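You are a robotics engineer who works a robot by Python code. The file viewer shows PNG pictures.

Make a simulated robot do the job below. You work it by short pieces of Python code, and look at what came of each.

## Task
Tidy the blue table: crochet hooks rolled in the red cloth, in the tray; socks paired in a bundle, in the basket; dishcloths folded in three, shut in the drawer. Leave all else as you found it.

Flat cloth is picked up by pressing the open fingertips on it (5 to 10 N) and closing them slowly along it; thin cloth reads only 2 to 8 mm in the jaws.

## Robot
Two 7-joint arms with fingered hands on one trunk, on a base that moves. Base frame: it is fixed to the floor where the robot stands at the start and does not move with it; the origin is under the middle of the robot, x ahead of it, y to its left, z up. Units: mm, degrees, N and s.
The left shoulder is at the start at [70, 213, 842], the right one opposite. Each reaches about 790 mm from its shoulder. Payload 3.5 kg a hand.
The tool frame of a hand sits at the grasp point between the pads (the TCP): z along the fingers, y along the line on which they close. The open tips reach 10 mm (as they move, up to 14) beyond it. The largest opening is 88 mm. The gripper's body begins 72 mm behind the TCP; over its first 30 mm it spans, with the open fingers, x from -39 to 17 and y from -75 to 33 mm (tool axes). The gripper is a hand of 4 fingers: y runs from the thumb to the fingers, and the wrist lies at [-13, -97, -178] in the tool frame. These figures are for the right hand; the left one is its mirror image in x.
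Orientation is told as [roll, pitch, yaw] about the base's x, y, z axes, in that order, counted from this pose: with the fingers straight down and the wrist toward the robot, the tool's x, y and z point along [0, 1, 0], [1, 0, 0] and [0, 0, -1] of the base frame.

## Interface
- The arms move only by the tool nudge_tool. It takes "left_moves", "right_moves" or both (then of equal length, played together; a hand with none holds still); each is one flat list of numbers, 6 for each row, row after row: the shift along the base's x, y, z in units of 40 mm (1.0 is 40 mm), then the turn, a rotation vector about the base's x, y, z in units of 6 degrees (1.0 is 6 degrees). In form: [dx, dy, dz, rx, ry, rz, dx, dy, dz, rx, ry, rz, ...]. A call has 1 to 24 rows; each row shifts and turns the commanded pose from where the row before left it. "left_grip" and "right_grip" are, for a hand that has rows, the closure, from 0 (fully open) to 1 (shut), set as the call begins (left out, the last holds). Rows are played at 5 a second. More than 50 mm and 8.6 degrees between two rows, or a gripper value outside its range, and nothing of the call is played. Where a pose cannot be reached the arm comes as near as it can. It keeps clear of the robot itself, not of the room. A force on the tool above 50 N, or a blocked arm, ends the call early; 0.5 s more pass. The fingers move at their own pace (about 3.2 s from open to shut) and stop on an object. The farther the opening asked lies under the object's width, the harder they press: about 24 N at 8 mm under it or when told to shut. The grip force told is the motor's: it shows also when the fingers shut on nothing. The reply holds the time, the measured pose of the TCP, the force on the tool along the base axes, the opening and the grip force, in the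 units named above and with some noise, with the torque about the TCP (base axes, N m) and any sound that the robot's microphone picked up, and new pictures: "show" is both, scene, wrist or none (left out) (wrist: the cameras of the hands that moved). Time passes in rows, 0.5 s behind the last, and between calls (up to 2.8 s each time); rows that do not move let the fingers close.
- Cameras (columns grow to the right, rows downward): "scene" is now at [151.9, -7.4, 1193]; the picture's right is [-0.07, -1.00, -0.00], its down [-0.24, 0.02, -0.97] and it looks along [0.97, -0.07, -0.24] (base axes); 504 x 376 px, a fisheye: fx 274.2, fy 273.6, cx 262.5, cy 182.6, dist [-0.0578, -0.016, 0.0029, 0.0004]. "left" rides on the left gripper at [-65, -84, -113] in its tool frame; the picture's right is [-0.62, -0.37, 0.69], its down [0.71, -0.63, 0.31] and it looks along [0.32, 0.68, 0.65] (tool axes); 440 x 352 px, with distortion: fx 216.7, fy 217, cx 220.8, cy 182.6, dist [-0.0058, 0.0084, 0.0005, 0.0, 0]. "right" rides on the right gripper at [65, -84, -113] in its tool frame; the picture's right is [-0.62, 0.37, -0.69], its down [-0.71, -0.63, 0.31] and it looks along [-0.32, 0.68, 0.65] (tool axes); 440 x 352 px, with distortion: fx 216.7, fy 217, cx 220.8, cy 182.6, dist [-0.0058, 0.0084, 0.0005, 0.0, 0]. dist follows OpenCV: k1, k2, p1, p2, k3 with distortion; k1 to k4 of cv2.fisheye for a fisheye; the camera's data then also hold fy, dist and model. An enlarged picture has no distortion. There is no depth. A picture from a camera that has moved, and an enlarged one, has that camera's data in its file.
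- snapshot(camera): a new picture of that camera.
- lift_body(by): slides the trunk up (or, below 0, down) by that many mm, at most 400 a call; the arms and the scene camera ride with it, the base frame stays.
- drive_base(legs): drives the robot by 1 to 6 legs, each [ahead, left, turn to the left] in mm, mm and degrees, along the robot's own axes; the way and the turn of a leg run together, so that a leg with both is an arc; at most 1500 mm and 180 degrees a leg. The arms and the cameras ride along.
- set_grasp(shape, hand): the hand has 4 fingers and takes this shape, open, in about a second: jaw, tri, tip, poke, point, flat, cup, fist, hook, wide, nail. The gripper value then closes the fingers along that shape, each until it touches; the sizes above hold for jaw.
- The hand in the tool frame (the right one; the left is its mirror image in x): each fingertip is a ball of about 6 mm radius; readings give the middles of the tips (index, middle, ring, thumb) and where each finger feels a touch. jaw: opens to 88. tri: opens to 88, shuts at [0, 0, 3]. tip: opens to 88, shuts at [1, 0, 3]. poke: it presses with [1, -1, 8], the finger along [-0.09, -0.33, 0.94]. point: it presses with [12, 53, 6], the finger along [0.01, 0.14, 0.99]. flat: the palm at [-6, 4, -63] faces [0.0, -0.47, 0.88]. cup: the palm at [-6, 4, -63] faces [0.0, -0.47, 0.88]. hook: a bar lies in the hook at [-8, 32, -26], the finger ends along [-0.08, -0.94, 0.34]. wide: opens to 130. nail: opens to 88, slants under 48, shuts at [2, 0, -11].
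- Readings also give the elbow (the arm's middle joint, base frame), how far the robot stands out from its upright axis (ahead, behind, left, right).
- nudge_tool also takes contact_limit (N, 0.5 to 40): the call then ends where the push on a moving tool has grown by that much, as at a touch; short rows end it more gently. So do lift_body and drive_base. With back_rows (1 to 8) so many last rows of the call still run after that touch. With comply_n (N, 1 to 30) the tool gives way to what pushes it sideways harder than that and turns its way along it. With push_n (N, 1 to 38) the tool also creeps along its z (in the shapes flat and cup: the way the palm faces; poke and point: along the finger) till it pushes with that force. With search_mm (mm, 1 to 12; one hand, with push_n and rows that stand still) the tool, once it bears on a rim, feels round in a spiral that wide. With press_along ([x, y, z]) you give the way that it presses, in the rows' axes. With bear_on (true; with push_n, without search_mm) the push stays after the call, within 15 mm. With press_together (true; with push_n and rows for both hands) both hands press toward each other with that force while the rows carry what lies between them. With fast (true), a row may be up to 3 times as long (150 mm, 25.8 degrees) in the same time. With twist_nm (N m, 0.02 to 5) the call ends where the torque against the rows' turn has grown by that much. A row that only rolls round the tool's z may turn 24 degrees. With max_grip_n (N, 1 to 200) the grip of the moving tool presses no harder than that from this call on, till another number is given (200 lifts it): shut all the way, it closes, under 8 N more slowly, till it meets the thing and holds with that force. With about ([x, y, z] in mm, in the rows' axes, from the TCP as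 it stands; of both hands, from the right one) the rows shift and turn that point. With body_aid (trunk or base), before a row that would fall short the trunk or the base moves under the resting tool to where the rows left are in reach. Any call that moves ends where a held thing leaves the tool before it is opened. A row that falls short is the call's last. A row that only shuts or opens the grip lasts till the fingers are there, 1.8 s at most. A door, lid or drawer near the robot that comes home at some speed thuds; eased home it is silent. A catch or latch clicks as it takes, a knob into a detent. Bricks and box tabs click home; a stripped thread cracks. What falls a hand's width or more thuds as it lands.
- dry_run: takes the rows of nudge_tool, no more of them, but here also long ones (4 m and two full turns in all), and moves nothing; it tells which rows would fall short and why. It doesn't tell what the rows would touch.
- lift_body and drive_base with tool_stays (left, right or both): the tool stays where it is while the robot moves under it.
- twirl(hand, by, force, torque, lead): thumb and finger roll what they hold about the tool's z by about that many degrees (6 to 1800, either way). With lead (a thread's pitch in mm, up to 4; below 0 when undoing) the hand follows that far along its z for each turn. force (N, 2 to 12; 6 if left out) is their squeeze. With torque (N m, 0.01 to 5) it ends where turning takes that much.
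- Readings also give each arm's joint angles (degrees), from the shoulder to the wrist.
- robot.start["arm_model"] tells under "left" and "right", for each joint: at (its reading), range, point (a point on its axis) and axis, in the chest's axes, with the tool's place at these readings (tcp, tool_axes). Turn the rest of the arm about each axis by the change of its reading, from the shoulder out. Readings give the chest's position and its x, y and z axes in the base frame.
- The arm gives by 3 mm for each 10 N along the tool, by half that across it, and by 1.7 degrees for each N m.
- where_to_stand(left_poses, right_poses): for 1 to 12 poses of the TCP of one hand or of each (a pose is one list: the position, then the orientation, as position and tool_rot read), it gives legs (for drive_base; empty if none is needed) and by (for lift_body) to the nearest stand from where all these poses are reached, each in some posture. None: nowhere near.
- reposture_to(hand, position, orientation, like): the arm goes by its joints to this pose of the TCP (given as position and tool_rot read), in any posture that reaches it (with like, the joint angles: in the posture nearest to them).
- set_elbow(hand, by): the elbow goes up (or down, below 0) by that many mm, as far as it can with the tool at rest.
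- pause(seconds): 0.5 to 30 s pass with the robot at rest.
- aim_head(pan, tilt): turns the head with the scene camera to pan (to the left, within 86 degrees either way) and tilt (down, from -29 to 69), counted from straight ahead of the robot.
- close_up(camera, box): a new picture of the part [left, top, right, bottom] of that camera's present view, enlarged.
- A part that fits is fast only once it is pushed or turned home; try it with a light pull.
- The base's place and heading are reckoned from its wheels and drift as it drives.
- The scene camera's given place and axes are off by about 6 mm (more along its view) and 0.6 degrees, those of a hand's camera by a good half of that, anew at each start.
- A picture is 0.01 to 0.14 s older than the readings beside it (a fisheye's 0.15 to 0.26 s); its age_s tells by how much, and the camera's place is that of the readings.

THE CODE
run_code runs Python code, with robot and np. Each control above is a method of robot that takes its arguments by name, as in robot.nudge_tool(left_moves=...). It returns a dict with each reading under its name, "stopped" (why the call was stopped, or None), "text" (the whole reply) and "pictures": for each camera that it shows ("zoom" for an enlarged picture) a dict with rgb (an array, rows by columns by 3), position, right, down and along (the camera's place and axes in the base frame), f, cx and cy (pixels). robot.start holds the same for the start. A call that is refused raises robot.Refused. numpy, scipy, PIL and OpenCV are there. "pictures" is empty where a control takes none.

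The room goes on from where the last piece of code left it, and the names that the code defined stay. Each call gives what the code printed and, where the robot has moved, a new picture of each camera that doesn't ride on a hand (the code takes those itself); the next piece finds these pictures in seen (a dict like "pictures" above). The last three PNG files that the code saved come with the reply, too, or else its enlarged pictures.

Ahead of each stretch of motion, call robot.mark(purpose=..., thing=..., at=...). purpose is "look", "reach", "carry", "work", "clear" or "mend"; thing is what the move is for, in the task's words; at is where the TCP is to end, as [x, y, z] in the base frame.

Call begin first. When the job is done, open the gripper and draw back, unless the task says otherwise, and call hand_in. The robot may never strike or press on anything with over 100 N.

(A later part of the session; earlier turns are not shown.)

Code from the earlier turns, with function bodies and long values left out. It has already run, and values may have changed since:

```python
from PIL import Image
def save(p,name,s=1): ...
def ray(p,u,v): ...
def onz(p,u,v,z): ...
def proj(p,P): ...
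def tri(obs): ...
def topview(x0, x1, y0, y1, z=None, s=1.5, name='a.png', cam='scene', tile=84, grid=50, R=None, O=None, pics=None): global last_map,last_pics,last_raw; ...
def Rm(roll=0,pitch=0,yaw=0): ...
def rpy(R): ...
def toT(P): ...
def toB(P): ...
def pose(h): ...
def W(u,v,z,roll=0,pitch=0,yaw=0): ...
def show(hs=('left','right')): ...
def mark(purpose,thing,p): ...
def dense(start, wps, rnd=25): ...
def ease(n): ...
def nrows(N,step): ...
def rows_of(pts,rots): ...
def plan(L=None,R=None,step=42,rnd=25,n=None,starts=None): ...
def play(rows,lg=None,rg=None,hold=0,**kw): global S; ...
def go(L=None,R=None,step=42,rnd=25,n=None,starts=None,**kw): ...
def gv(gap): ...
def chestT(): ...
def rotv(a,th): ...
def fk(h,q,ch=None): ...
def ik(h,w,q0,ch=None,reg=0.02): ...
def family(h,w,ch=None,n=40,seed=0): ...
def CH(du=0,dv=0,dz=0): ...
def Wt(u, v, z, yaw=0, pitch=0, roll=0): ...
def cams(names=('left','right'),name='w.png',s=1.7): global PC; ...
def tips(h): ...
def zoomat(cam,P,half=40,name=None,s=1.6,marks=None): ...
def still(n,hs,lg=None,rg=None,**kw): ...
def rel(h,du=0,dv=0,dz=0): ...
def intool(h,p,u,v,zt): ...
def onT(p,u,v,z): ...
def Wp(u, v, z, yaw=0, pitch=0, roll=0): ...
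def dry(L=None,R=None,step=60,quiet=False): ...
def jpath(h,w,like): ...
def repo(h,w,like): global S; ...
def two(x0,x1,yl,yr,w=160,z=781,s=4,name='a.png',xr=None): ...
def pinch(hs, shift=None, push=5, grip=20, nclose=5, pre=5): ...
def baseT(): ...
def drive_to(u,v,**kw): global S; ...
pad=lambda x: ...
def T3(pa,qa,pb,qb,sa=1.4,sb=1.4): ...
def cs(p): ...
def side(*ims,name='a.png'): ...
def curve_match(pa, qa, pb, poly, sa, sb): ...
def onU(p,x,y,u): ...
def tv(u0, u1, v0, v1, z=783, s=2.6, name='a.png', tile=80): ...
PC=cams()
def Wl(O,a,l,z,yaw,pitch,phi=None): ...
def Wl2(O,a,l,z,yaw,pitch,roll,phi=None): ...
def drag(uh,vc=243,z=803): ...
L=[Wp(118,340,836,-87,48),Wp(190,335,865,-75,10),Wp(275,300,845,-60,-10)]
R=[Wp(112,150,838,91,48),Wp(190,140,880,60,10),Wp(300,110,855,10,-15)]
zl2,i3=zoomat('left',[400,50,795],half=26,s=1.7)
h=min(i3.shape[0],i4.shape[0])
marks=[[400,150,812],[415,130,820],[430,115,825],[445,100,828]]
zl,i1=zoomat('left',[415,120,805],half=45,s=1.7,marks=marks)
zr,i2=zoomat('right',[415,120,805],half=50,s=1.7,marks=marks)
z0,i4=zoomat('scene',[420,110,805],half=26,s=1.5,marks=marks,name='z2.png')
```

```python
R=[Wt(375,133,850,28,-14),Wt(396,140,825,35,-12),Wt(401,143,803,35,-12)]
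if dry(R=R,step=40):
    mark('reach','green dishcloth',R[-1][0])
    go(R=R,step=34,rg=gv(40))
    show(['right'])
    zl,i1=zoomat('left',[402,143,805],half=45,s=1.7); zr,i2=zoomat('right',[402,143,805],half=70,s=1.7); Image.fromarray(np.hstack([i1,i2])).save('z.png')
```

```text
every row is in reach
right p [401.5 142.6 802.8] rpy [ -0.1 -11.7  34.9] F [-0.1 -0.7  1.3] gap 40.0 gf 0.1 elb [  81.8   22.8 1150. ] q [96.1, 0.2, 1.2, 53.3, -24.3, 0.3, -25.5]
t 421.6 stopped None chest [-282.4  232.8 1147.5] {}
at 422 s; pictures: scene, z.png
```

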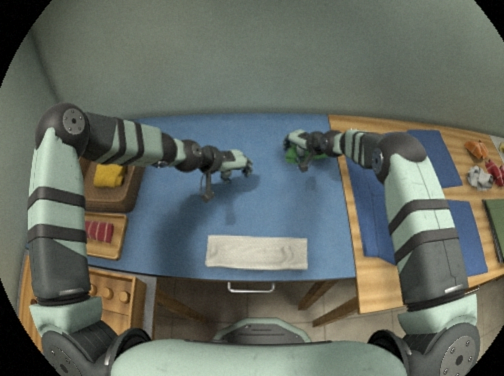

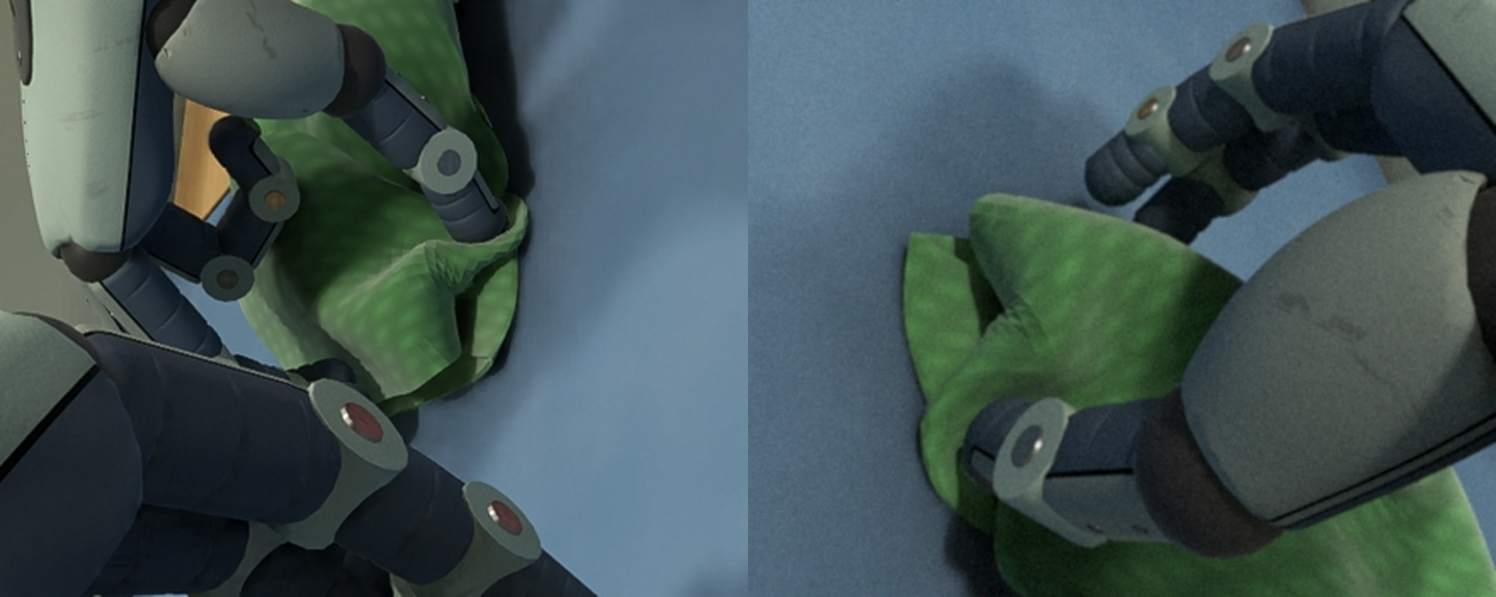

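```python
mark('reach','green dishcloth',pose('right')[0])
still(8,['right'],rg=1,max_grip_n=22); show(['right'])
R=[Wt(398,143,870,35,-14),Wt(350,160,1030,35,-25),Wt(280,185,1200,35,-40)]
if dry(R=R,step=40):
    mark('carry','green dishcloth',R[-1][0])
    go(R=R,step=36,hold=3)
    show(['right'])
    cams()
    z0,i4=zoomat('scene',[280,185,1060],half=75,s=1.6,name='z2.png')
```

```text
right p [401.3 142.7 802.7] rpy [ -0.1 -11.8  34.8] F [-0.4 -0.7  1.3] gap 0.0 gf 21.7 elb [  81.6   22.8 1151. ] q [96.2, 0.2, 1.2, 53.7, -24.2, 0.5, -25.5]
t 425.3 stopped None chest [-282.2  232.7 1147.4] {}
every row is in reach
right p [ 280.3  186.  1200.1] rpy [  0.2 -40.1  35. ] F [-0.1 -0.5  0.1] gap 0.0 gf 22.0 elb [-108.6    0.1 1423.9] q [164.4, 4.6, 4.6, 113.0, -30.6, 17.6, -24.0]
t 428.8 stopped None chest [-282.9  232.7 1147.4] {}
at 430 s; pictures: scene, w.png, z2.png
```

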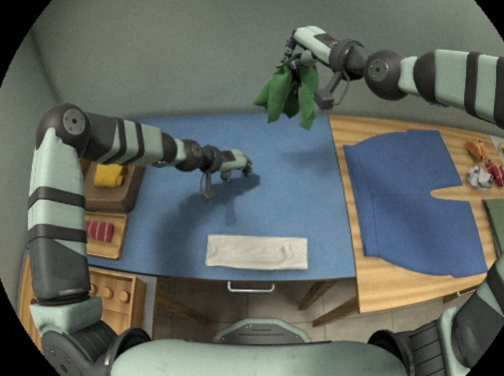

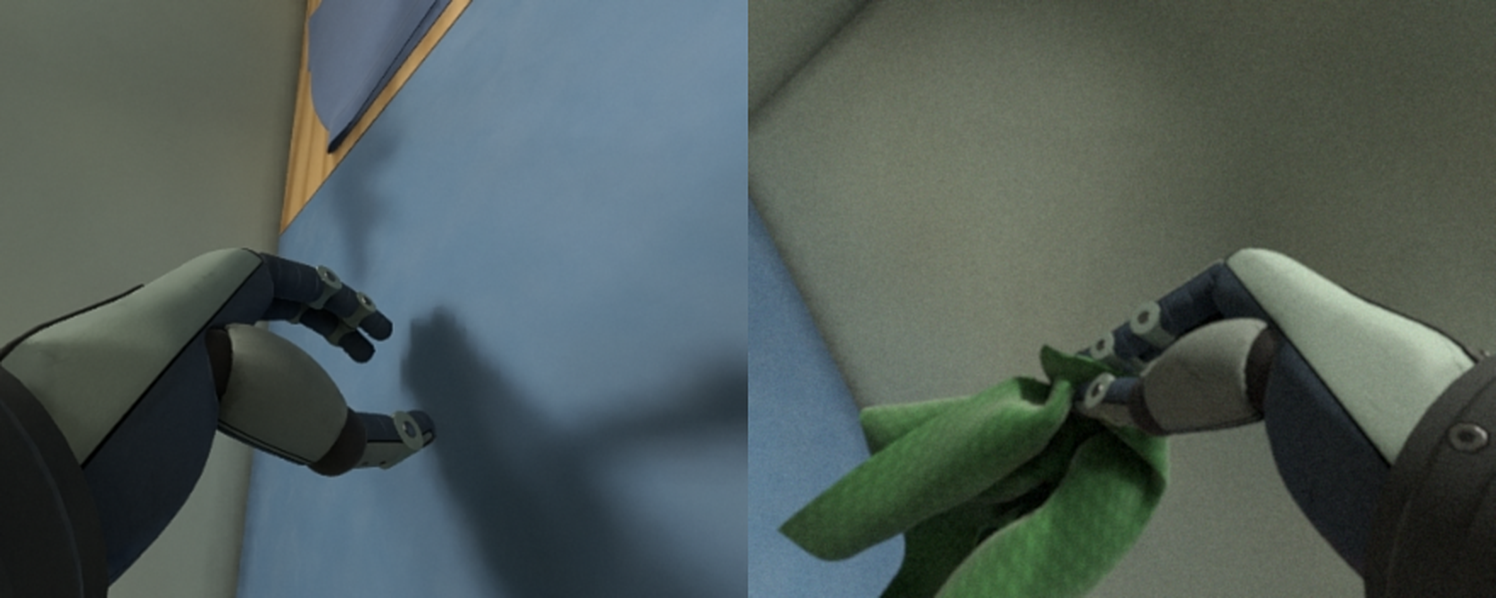

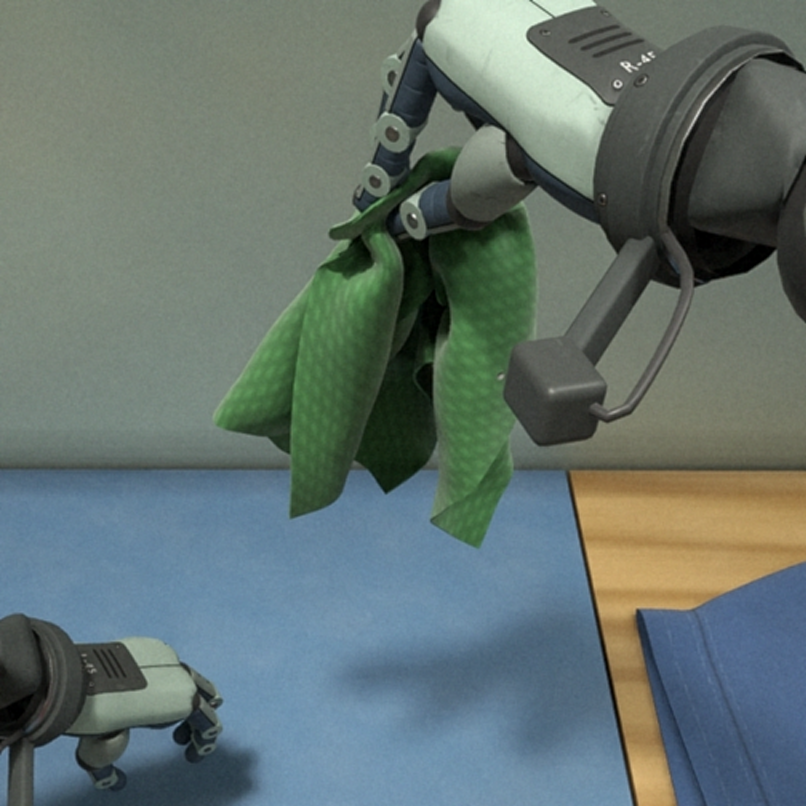

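```python
c0=cs(z0)
P,e=T3(c0,(291,517),PC['right'],(30,530),1.6,1.7); print(P,e)
P2,e=T3(c0,(214,418),PC['right'],(113,410),1.6,1.7); print(P2,e)
za,i1=zoomat('scene',P+[0,0,25],half=28,s=1.19); zb,i2=zoomat('right',P+[0,0,25],half=55,s=1.7)
h=min(i1.shape[0],i2.shape[0]); Image.fromarray(np.hstack([i1[:h],i2[:h]])).save('z.png'); print(i1.shape)
```

```text
[ 264.  223. 1049.] [array([-0.7, -1.1]), array([-1.2,  1.5])]
[ 292.  258. 1082.] [array([-0.2, -1.1]), array([-0.9,  0.6])]
(600, 600, 3)
at 431 s; pictures: z.png
```

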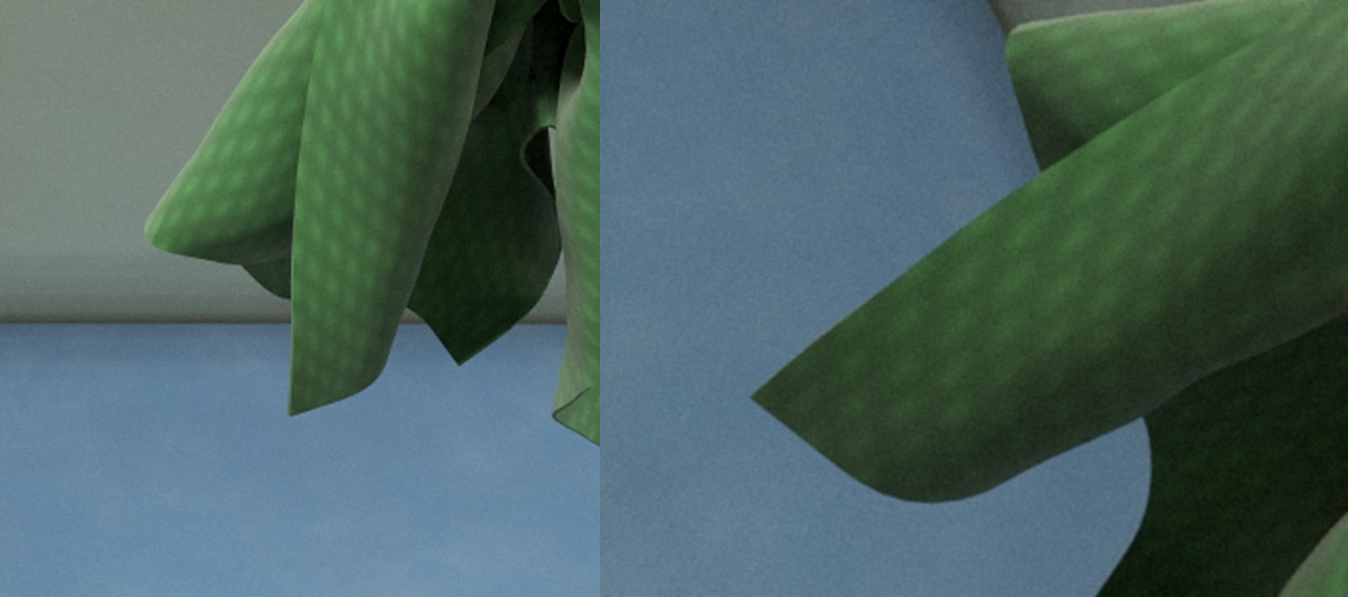

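```python
for roll,yaw in [(-82,0),(-95,0),(-110,0),(-120,0),(-95,15),(-110,15),(-110,-15)]:
    tgt=Wt(264,209,1064,yaw,0,roll); zt=tgt[1][:,2]
    pre=(tgt[0]-45*zt,tgt[1])
    L=[Wt(255,320,920,-30,-5,roll*0.5),pre,tgt]
    rows=plan(L,None,45); r=robot.dry_run(left_moves=[x for q in rows['left'] for x in q]); print(roll,yaw,len(rows['left']),r['text'][:200].replace('\n',' '))
```

```text
-82 0 16 every row is in reach left fingertips at the last pose, as now bent (base frame): [[1187.0, 90.0, 1071.0], [1187.0, 92.0, 1057.0], [1152.0, 140.0, 1050.0], [1138.0, 87.0, 1064.0]]
-95 0 17 every row is in reach left fingertips at the last pose, as now bent (base frame): [[1187.0, 92.0, 1072.0], [1187.0, 91.0, 1058.0], [1152.0, 136.0, 1040.0], [1138.0, 87.0, 1065.0]]
-110 0 19 every row is in reach left fingertips at the last pose, as now bent (base frame): [[1187.0, 94.0, 1072.0], [1187.0, 89.0, 1059.0], [1153.0, 128.0, 1029.0], [1138.0, 87.0, 1065.0]]
-120 0 20 every row is in reach left fingertips at the last pose, as now bent (base frame): [[1187.0, 95.0, 1072.0], [1187.0, 88.0, 1060.0], [1154.0, 121.0, 1023.0], [1138.0, 87.0, 1065.0]]
-95 15 18 every row is in reach left fingertips at the last pose, as now bent (base frame): [[1186.0, 98.0, 1071.0], [1187.0, 97.0, 1057.0], [1141.0, 131.0, 1039.0], [1140.0, 81.0, 1064.0]]
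-110 15 20 every row is in reach left fingertips at the last pose, as now bent (base frame): [[1185.0, 100.0, 1072.0], [1187.0, 95.0, 1059.0], [1144.0, 124.0, 1029.0], [1140.0, 81.0, 1065.0]]
-110 -15 18 every row is in reach left fingertips at the last pose, as now bent (base frame): [[1187.0, 87.0, 1072.0], [1186.0, 83.0, 1059.0], [1163.0, 129.0, 1029.0], [1138.0, 94.0, 1065.0]]
at 431 s; pictures: scene
```

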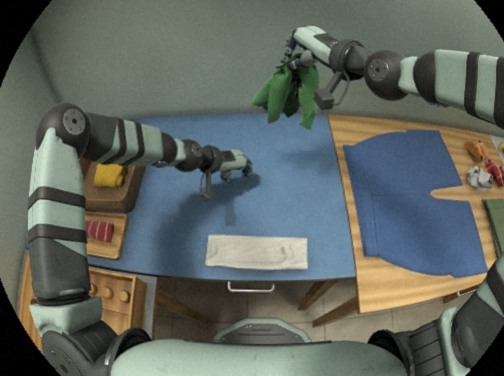

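```python
tgt=Wt(264,210,1063,8,0,-112); zt=tgt[1][:,2]
pre=(tgt[0]-38*zt,tgt[1])
L=[Wt(255,325,925,-28,-5,-55),(tgt[0]-85*zt,tgt[1]),pre]
if dry(L,step=45):
    mark('reach','green dishcloth',tgt[0])
    go(L,step=45,lg=gv(24)); show(['left','right'])
    za,i1=zoomat('left',P+[0,0,15],half=70,s=1.7,marks=[P,tgt[0]]); zb,i2=zoomat('right',P+[0,0,15],half=60,s=1.7,marks=[P,tgt[0]])
    Image.fromarray(np.hstack([i1,i2])).save('z.png')
    z0,i4=zoomat('scene',[270,215,1080],half=45,s=1.6,name='z2.png')
```

```text
every row is in reach
left p [ 258.4  245.7 1048.7] rpy [-112.1    0.     8. ] F [-2.9 -2.3  0.7] gap 23.6 gf 0.1 elb [  13.1  612.8 1066. ] q [73.4, 38.8, 65.6, 102.1, -54.6, 9.4, -10.5]
right p [ 280.3  186.  1199.9] rpy [  0.2 -40.1  35. ] F [-0.2 -1.3  0.1] gap 0.0 gf 22.0 elb [-107.6   -0.  1422.9] q [164.4, 4.6, 4.5, 112.9, -30.6, 17.6, -24.0]
t 435.4 stopped None chest [-283.2  233.1 1147.7] {}
at 436 s; pictures: scene, z.png, z2.png
```

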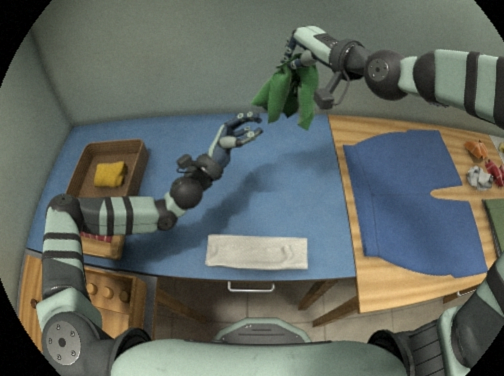

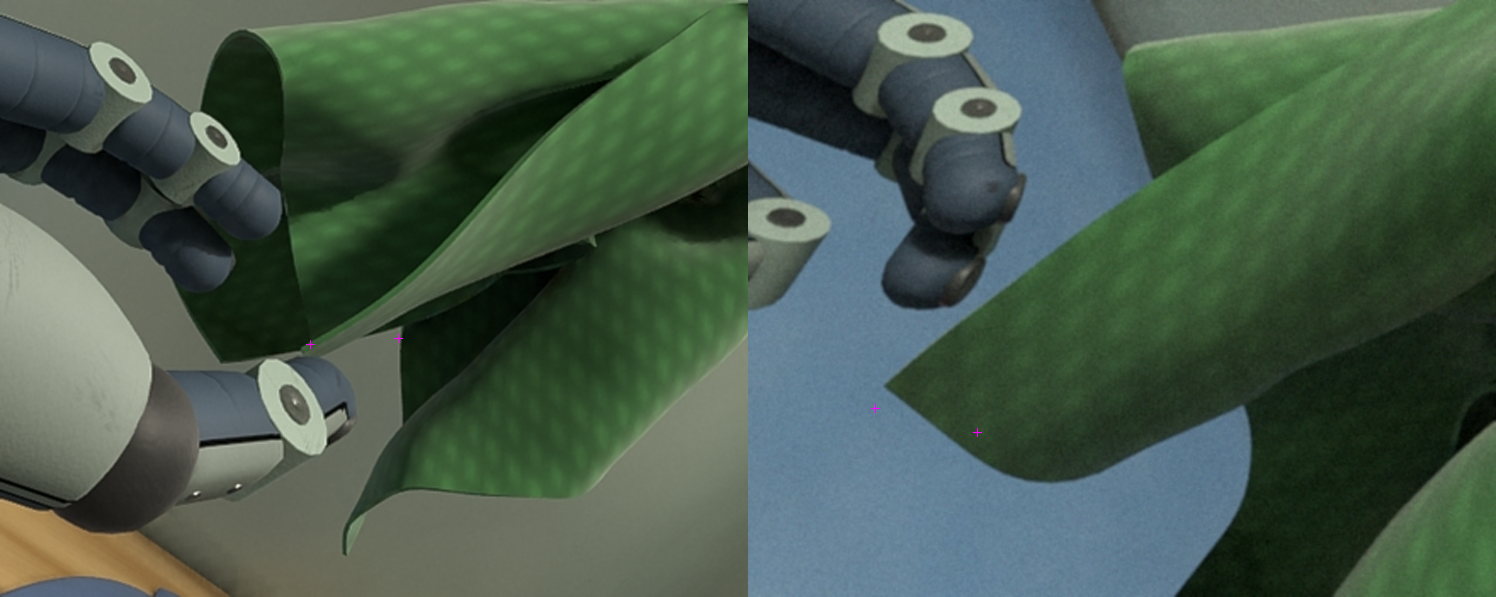

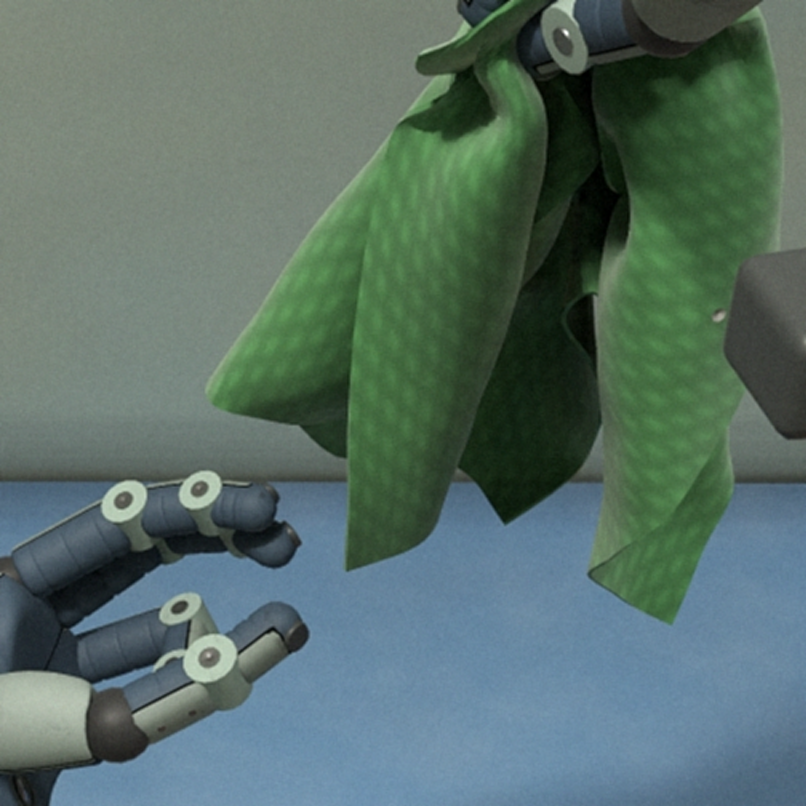

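```python
c0=cs(z0)
print(T3(za,(301,351),zb,(136,386),1.7,1.7)); print(T3(za,(301,351),c0,(347,570),1.7,1.6))
Pc,e=tri([(za,301/1.7,351/1.7),(zb,136/1.7,386/1.7),(c0,347/1.6,570/1.6)]); Pc=toT(Pc); print(Pc,e)
# lower edge
for qa,qb in [((385,548+9),(200,440)),((400,553),(222,455)),((420,547),(262,477))]:
    print(T3(c0,qa,zb,qb,1.6,1.7))
print(toT(np.array(za['position'])), tips('left'))
```

```text
(array([ 264.,  225., 1048.]), [array([ 0.8, -6.4]), array([-8.2,  8. ])])
(array([ 263.,  223., 1047.]), [array([ 0.1, -0.5]), array([0.1, 0.4])])
[ 264.1  224.2 1047.9] [array([ 0.6, -4.6]), array([-9.8, 10.9]), array([-1.6, -2.3])]
(array([ 272.,  214., 1046.]), [array([-2. , -3.3]), array([-5.2,  6.9])])
(array([ 274.,  211., 1046.]), [array([-2.4, -3.8]), array([-6. ,  8.2])])
(array([ 279.,  205., 1044.]), [array([-2.9, -4.6]), array([-6.9,  9.8])])
[ 157.3  361.6 1066.2] [[ 276.9  248.1 1056.2]
 [ 276.8  242.7 1043.6]
 [ 247.3  279.2 1011.5]
 [ 239.6  241.7 1049.3]]
at 436 s; pictures: none, as the robot has not moved
```

```python
tgt=Wt(271,213,1061,26,0,-112)
L=[Wt(261,233,1053,22,0,-112),tgt]
if dry(L,step=45):
    mark('reach','green dishcloth',tgt[0])
    go(L,n=4,rnd=10)
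    still(6,['left'],lg=1,max_grip_n=22); show(['left'])
    za,i1=zoomat('left',tgt[0],half=70,s=1.7); zb,i2=zoomat('right',tgt[0],half=60,s=1.7)
    Image.fromarray(np.hstack([i1,i2])).save('z.png')
```

```text
every row is in reach
left p [ 271.6  212.6 1061.1] rpy [-111.8    0.2   25.9] F [-3.  -2.3  0.4] gap 0.0 gf 21.8 elb [  32.5  557.5 1036. ] q [68.0, 26.8, 71.0, 103.4, -67.0, 31.3, -32.3]
t 440.6 stopped None chest [-283.3  232.9 1147.7] {}
at 441 s; pictures: scene, z.png
```

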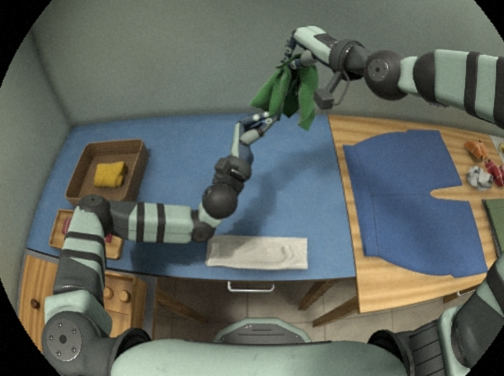

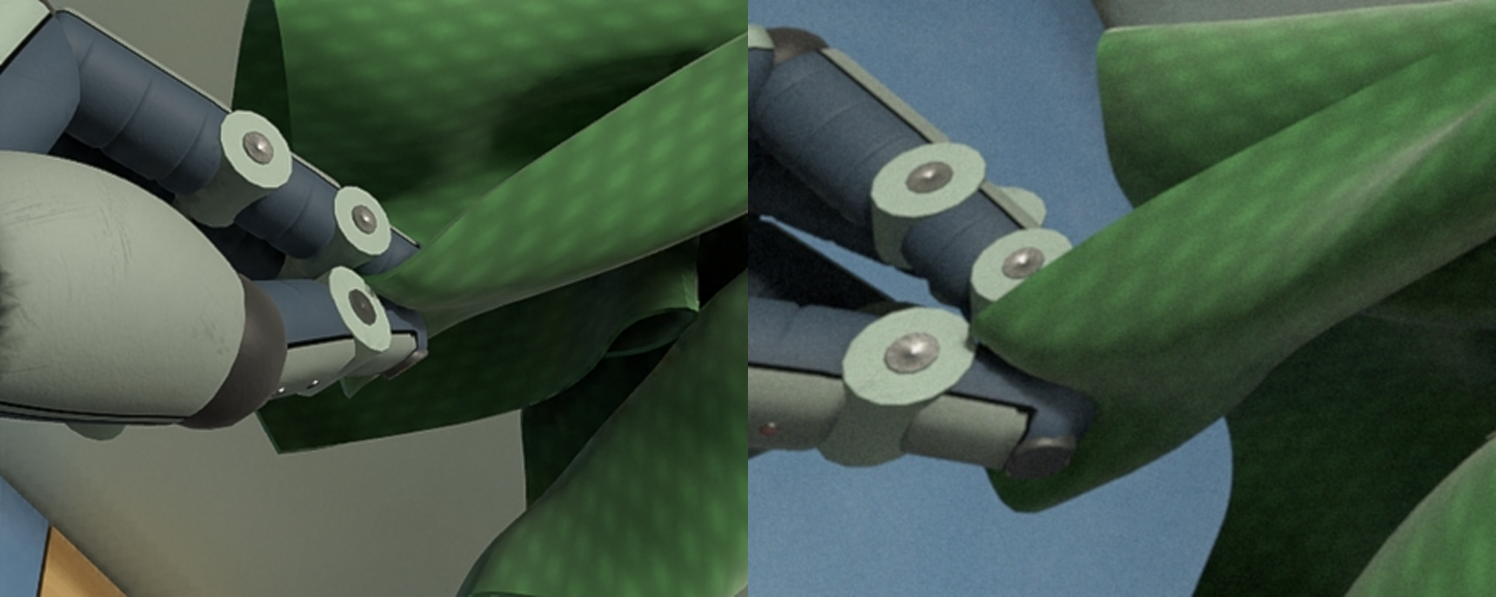

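```python
L1=[Wt(268,245,1100,18,0,-90),Wt(262,278,1165,8,-5,-60)]; R1=[Wt(278,170,1165,30,-30),Wt(275,175,1105,22,-15,20)]
L2=[Wt(255,305,1205,4,-8,-42),Wt(250,325,1235,0,-10,-30)]; R2=[Wt(265,135,1085,14,-8,45),Wt(245,150,1010,0,0,82)]
if dry(L1+L2,R1+R2,step=45):
    mark('work','green dishcloth',L2[-1][0])
    go(L1,R1,step=38)
    still(4,['right'],rg=gv(36))
    go(L2,R2,step=38,hold=4)
    show(['left','right'])
    cams()
    z0,i4=zoomat('scene',[250,300,1060],half=75,s=1.6,name='z2.png')
```

```text
every row is in reach
left p [ 249.4  324.5 1234.5] rpy [-30.1  -8.3   5.2] F [-0.6 -1.3  0.2] gap 0.0 gf 22.0 elb [ -66.8  608.1 1345. ] q [144.2, 38.0, 72.6, 100.7, 56.6, -9.1, -3.9]
right p [ 245.3  149.5 1010. ] rpy [82.2  0.1  0.1] F [-0.2 -0.4  0.5] gap 36.4 gf 0.0 elb [  13.2 -153.1 1224. ] q [115.5, 37.7, 13.5, 106.8, -55.4, 4.7, 0.8]
t 449.7 stopped None chest [-283.2  232.4 1147.3] {}
at 451 s; pictures: scene, w.png, z2.png
```

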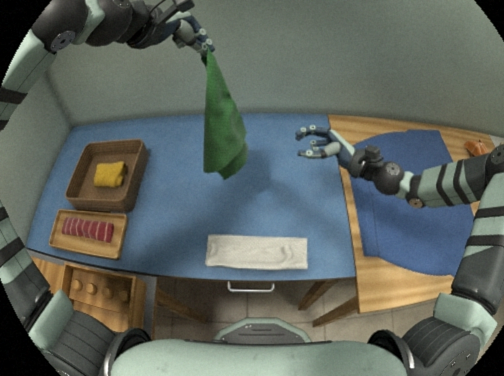

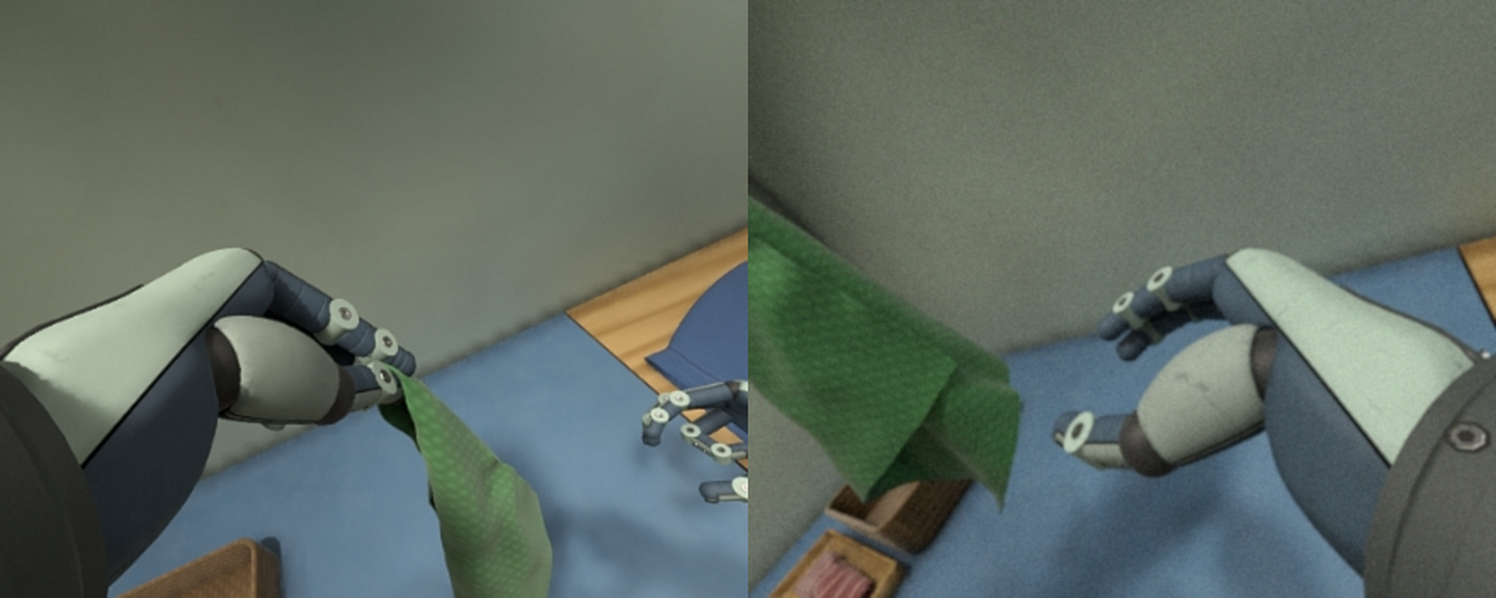

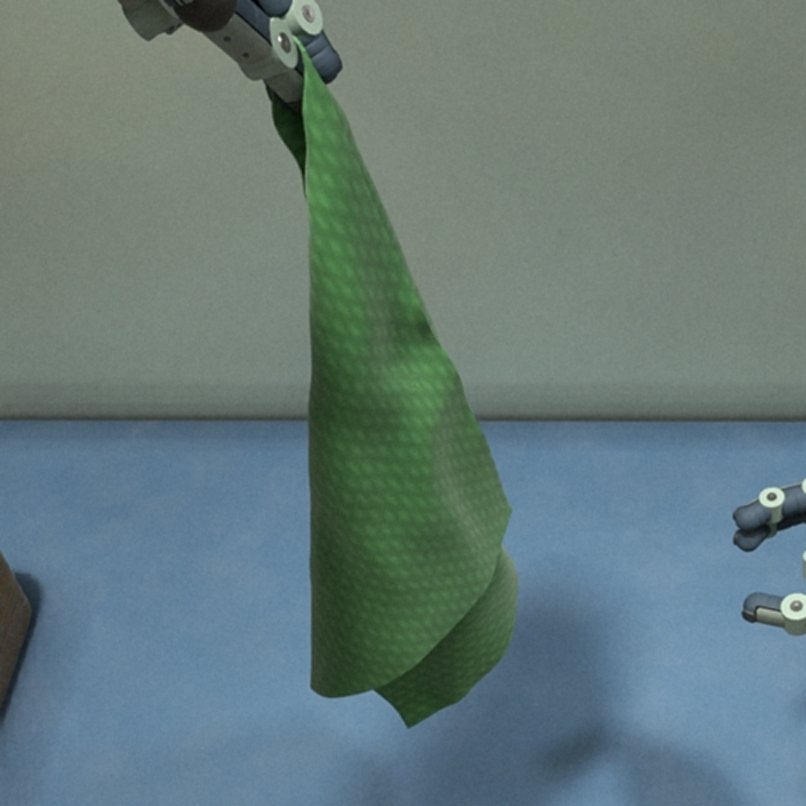

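```python
c0=cs(z0)
P,e=T3(c0,(511,510),PC['right'],(955-748,362),1.6,1.7); print(P,e, np.linalg.norm(P-pose('left')[0]))
Pb,e=T3(c0,(409,727),PC['right'],(1001-748,510),1.6,1.7); print(Pb,e, np.linalg.norm(Pb-pose('left')[0]))
za,i1=zoomat('left',P+[0,10,0],half=45,s=1.7,marks=[P]); zb,i2=zoomat('right',P+[0,10,0],half=60,s=1.7,marks=[P])
Image.fromarray(np.hstack([i1,i2])).save('z.png')
z0,i4=zoomat('scene',P+[0,20,-10],half=35,s=1.6,name='z2.png',marks=[P])
```

```text
[ 256.  267. 1029.] [array([-0.1,  1.7]), array([ 0. , -1.2])] 213.49156107492325
[222. 324. 906.] [array([0., 0.]), array([-0., -0.])] 329.6390592895354
at 454 s; pictures: z.png, z2.png
```

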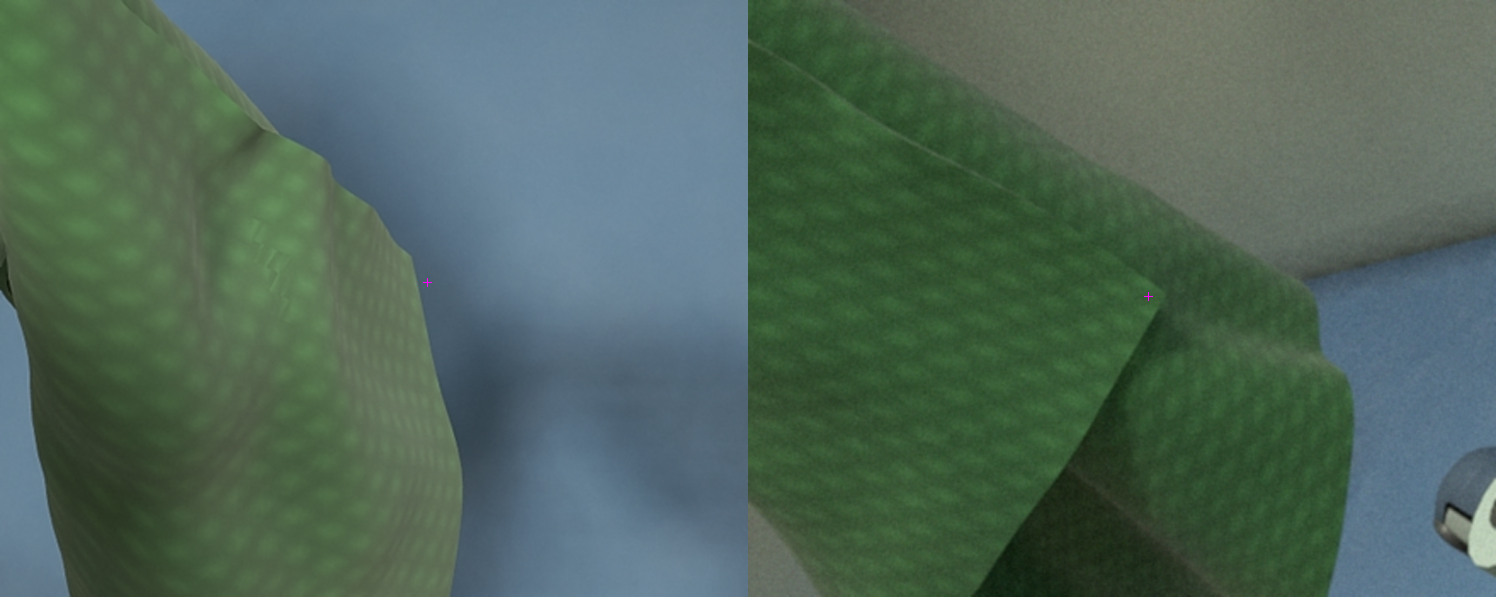

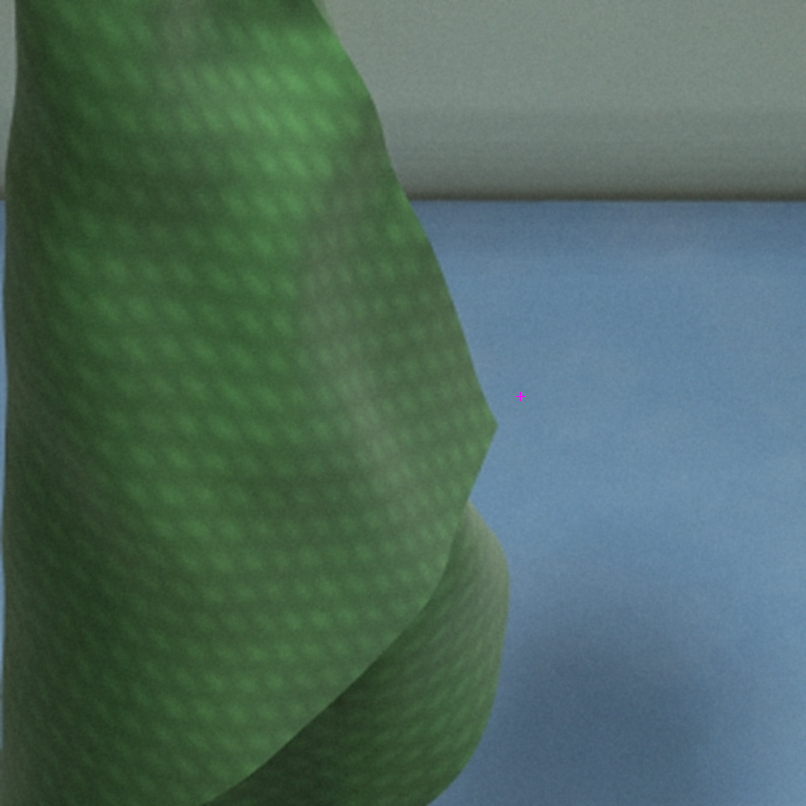

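```python
c0=cs(z0)
print('corner',T3(c0,(497,426),zb,(1163-748,297),1.6,1.7),T3(za,(412,258),zb,(1163-748,297),1.7,1.7))
```

```text
corner (array([ 258.,  268., 1026.]), [array([ 0.3, -2.3]), array([-0.1,  2. ])]) (array([ 260.,  267., 1027.]), [array([1.3, 5.5]), array([ 2.3, -4.3])])
at 454 s; pictures: none, as the robot has not moved
```

```python
flap=[(415,297),(385,355),(350,425),(315,472),(270,530),(225,597)]
for q in [(468,502),(450,555),(425,605),(380,648),(300,725)]: print('flap',q,curve_match(c0,q,zb,flap,1.6,1.7))
lobe=[(480,230),(562,285),(572,350),(595,372),(606,410),(600,500),(582,597)]
for q in [(470,503),(495,540),(509,580),(505,640),(490,715),(465,770)]: print('lobe',q,curve_match(c0,q,zb,lobe,1.6,1.7))
up=[(415,297),(330,235),(240,178),(130,120),(0,42)]
for q in [(470,340),(435,250),(395,180),(375,100),(330,10)]: print('up',q,curve_match(c0,q,zb,up,1.6,1.7))
```

```text
flap (468, 502) (array([ 243.,  273., 1020.]), np.float64(1.1), array([374., 376.]))
flap (450, 555) (array([ 233.,  277., 1015.]), np.float64(0.3), array([346., 430.]))
flap (425, 605) (array([ 222.,  281., 1013.]), np.float64(0.7), array([308., 481.]))
flap (380, 648) (array([ 214.,  289., 1010.]), np.float64(0.8), array([272., 527.]))
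flap (300, 725) (array([ 202.,  304., 1002.]), np.float64(3.1), array([225., 597.]))
lobe (470, 503) (array([281., 277., 979.]), np.float64(0.3), array([590., 368.]))
lobe (495, 540) (array([275., 272., 974.]), np.float64(0.7), array([603., 399.]))
lobe (509, 580) (array([268., 269., 970.]), np.float64(0.5), array([604., 432.]))
lobe (505, 640) (array([258., 270., 962.]), np.float64(1.2), array([601., 486.]))
lobe (490, 715) (array([245., 273., 953.]), np.float64(0.8), array([589., 558.]))
lobe (465, 770) (array([239., 278., 944.]), np.float64(9.0), array([582., 597.]))
up (470, 340) (array([ 257.,  272., 1048.]), np.float64(0.9), array([326., 232.]))
up (435, 250) (array([ 252.,  277., 1074.]), np.float64(0.2), array([196., 155.]))
up (395, 180) (array([ 249.,  282., 1093.]), np.float64(0.5), array([91., 97.]))
up (375, 100) (array([ 247.,  284., 1110.]), np.float64(11.0), array([ 0., 42.]))
up (330, 10) (array([ 254.,  294., 1115.]), np.float64(56.6), array([ 0., 42.]))
at 454 s; pictures: none, as the robot has not moved
```

```python
L=[Wt(262,322,1235,-48,-10,-30)]; R=[Wt(250,215,1034,16,0,80)]
if dry(L,R,step=45):
    mark('reach','green dishcloth',[225,288,1030])
    go(L,R,n=10,rg=gv(20),hold=4); robot.pause(seconds=1.0)
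    show(['left','right'])
    Pe=np.array([228,277,1026.])
    za,i1=zoomat('left',Pe+[0,0,0],half=45,s=1.7,marks=[Pe]); zb,i2=zoomat('right',Pe+[0,0,0],half=65,s=1.7,marks=[Pe])
    Image.fromarray(np.hstack([i1,i2])).save('z.png')
    z0,i4=zoomat('scene',Pe+[0,0,-10],half=35,s=1.6,name='z2.png',marks=[Pe])
```

```text
every row is in reach
left p [ 262.7  323.2 1236. ] rpy [-30.6  -8.6 -42.7] F [-0.5 -0.9  0.7] gap 0.0 gf 22.0 elb [ -19.2  584.1 1317.9] q [133.0, 32.5, 66.3, 68.4, 36.1, -56.4, -47.8]
right p [ 249.8  215.4 1033.8] rpy [80.  0. 16.] F [-0.1 -0.2  0.5] gap 19.6 gf 0.0 elb [  38.2 -107.3 1233. ] q [114.7, 28.0, 19.7, 94.6, -53.2, -7.9, 10.7]
t 457.0 stopped None chest [-282.7  233.  1147.3] {}
at 459 s; pictures: scene, z.png, z2.png
```

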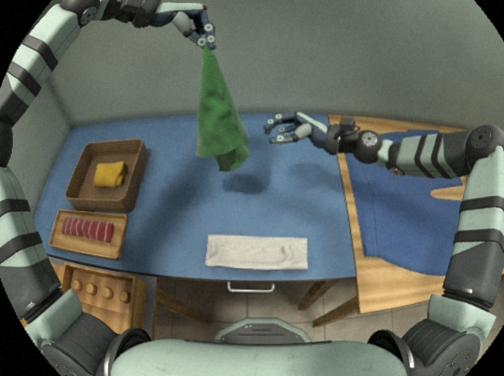

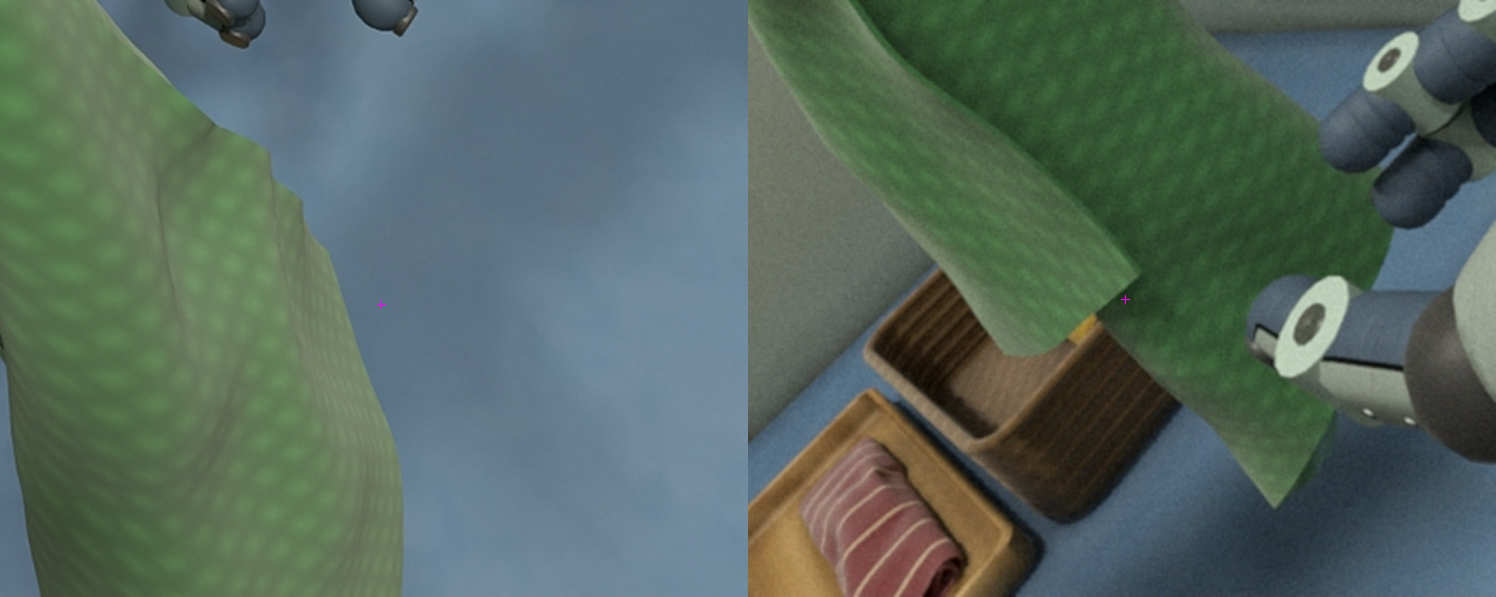

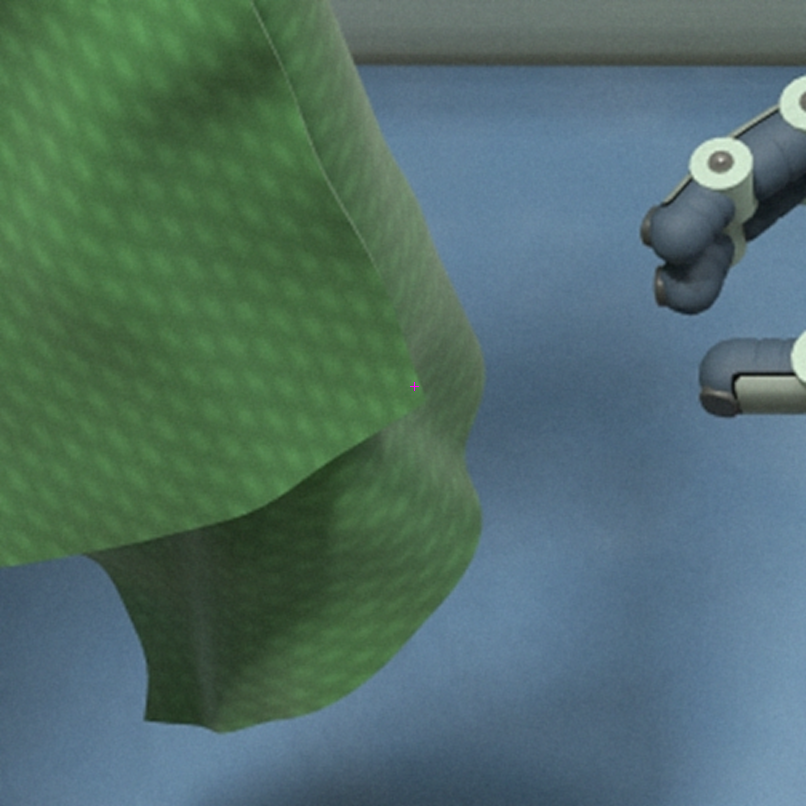

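```python
c0=cs(z0)
print('corner',T3(c0,(425,402),zb,(1140-748,275),1.6,1.7),T3(za,(328,250),zb,(1140-748,275),1.7,1.7))
flap=[(392,275),(365,300),(335,327),(300,350),(275,358),(255,350)]
for q in [(375,435),(320,470),(260,510),(180,533)]: print('flap',q,curve_match(c0,q,zb,flap,1.6,1.7))
up=[(392,275),(340,210),(280,152),(210,105),(150,58),(110,0)]
for q in [(400,330),(372,255),(330,185),(300,120)]: print('up',q,curve_match(c0,q,zb,up,1.6,1.7))
print(tips('right'))
for t in tips('right'): print((proj(za,toB(t))[0]+.5)*1.7-.5, (proj(c0,toB(t))[0]+.5)*1.6-.5,(proj(zb,toB(t))[0]+.5)*1.7-.5)
```

```text
corner (array([ 231.,  272., 1028.]), [array([-1.3, -6.9]), array([0. , 6.4])]) (array([ 235.,  272., 1030.]), [array([9.8, 4.9]), array([ 6.4, -8.8])])
flap (375, 435) (array([ 221.,  280., 1027.]), np.float64(0.3), array([341., 322.]))
flap (320, 470) (array([ 215.,  290., 1024.]), np.float64(0.2), array([309., 344.]))
flap (260, 510) (array([ 209.,  301., 1021.]), np.float64(7.9), array([275., 358.]))
flap (180, 533) (array([ 210.,  317., 1013.]), np.float64(8.9), array([275., 358.]))
up (400, 330) (array([ 234.,  276., 1041.]), np.float64(0.3), array([353., 226.]))
up (372, 255) (array([ 234.,  279., 1059.]), np.float64(0.2), array([283., 155.]))
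up (330, 185) (array([ 231.,  285., 1078.]), np.float64(0.8), array([189.,  89.]))
up (300, 120) (array([ 231.,  289., 1092.]), np.float64(0.2), array([128.,  26.]))
[[ 264.2  223.7 1040. ]
 [ 265.2  221.6 1026.2]
 [ 256.7  166.5 1020.9]
 [ 233.7  213.6 1033.4]]
[251.1  -6.1] [688.5 215.6] [625.4 134.3]
[255.9  15.9] [698.5 265.8] [678.4 189.9]
[ 342.8 -152.4] [988.9 320.3] [954.7 316. ]
[403.8   2.4] [744.1 360.6] [567.9 318.8]
at 459 s; pictures: none, as the robot has not moved
```

```python
R=[Wt(244,252,1037,31,0,80),Wt(223,285,1038,33,0,80)]
if dry(R=R,step=45):
    mark('reach','green dishcloth',R[-1][0])
    go(R=R,step=20,rnd=12,hold=1)
    zb,i2=zoomat('right',R[-1][0],half=60,s=1.7); za,i1=zoomat('left',R[-1][0],half=40,s=1.7)
    Image.fromarray(np.hstack([i1,i2])).save('z.png')
    z0,i4=zoomat('scene',R[-1][0],half=25,s=1.4,name='z2.png'); show(['right'])
```

```text
every row is in reach
right p [ 223.1  285.2 1038.3] rpy [80.  -0.1 33.2] F [0.1 0.3 0.8] gap 19.6 gf 0.1 elb [  63.4  -57.8 1213.2] q [108.4, 18.3, 26.8, 81.9, -56.1, -20.8, 16.6]
t 460.6 stopped None chest [-282.7  233.5 1147.3] {}
at 462 s; pictures: scene, z.png, z2.png
```

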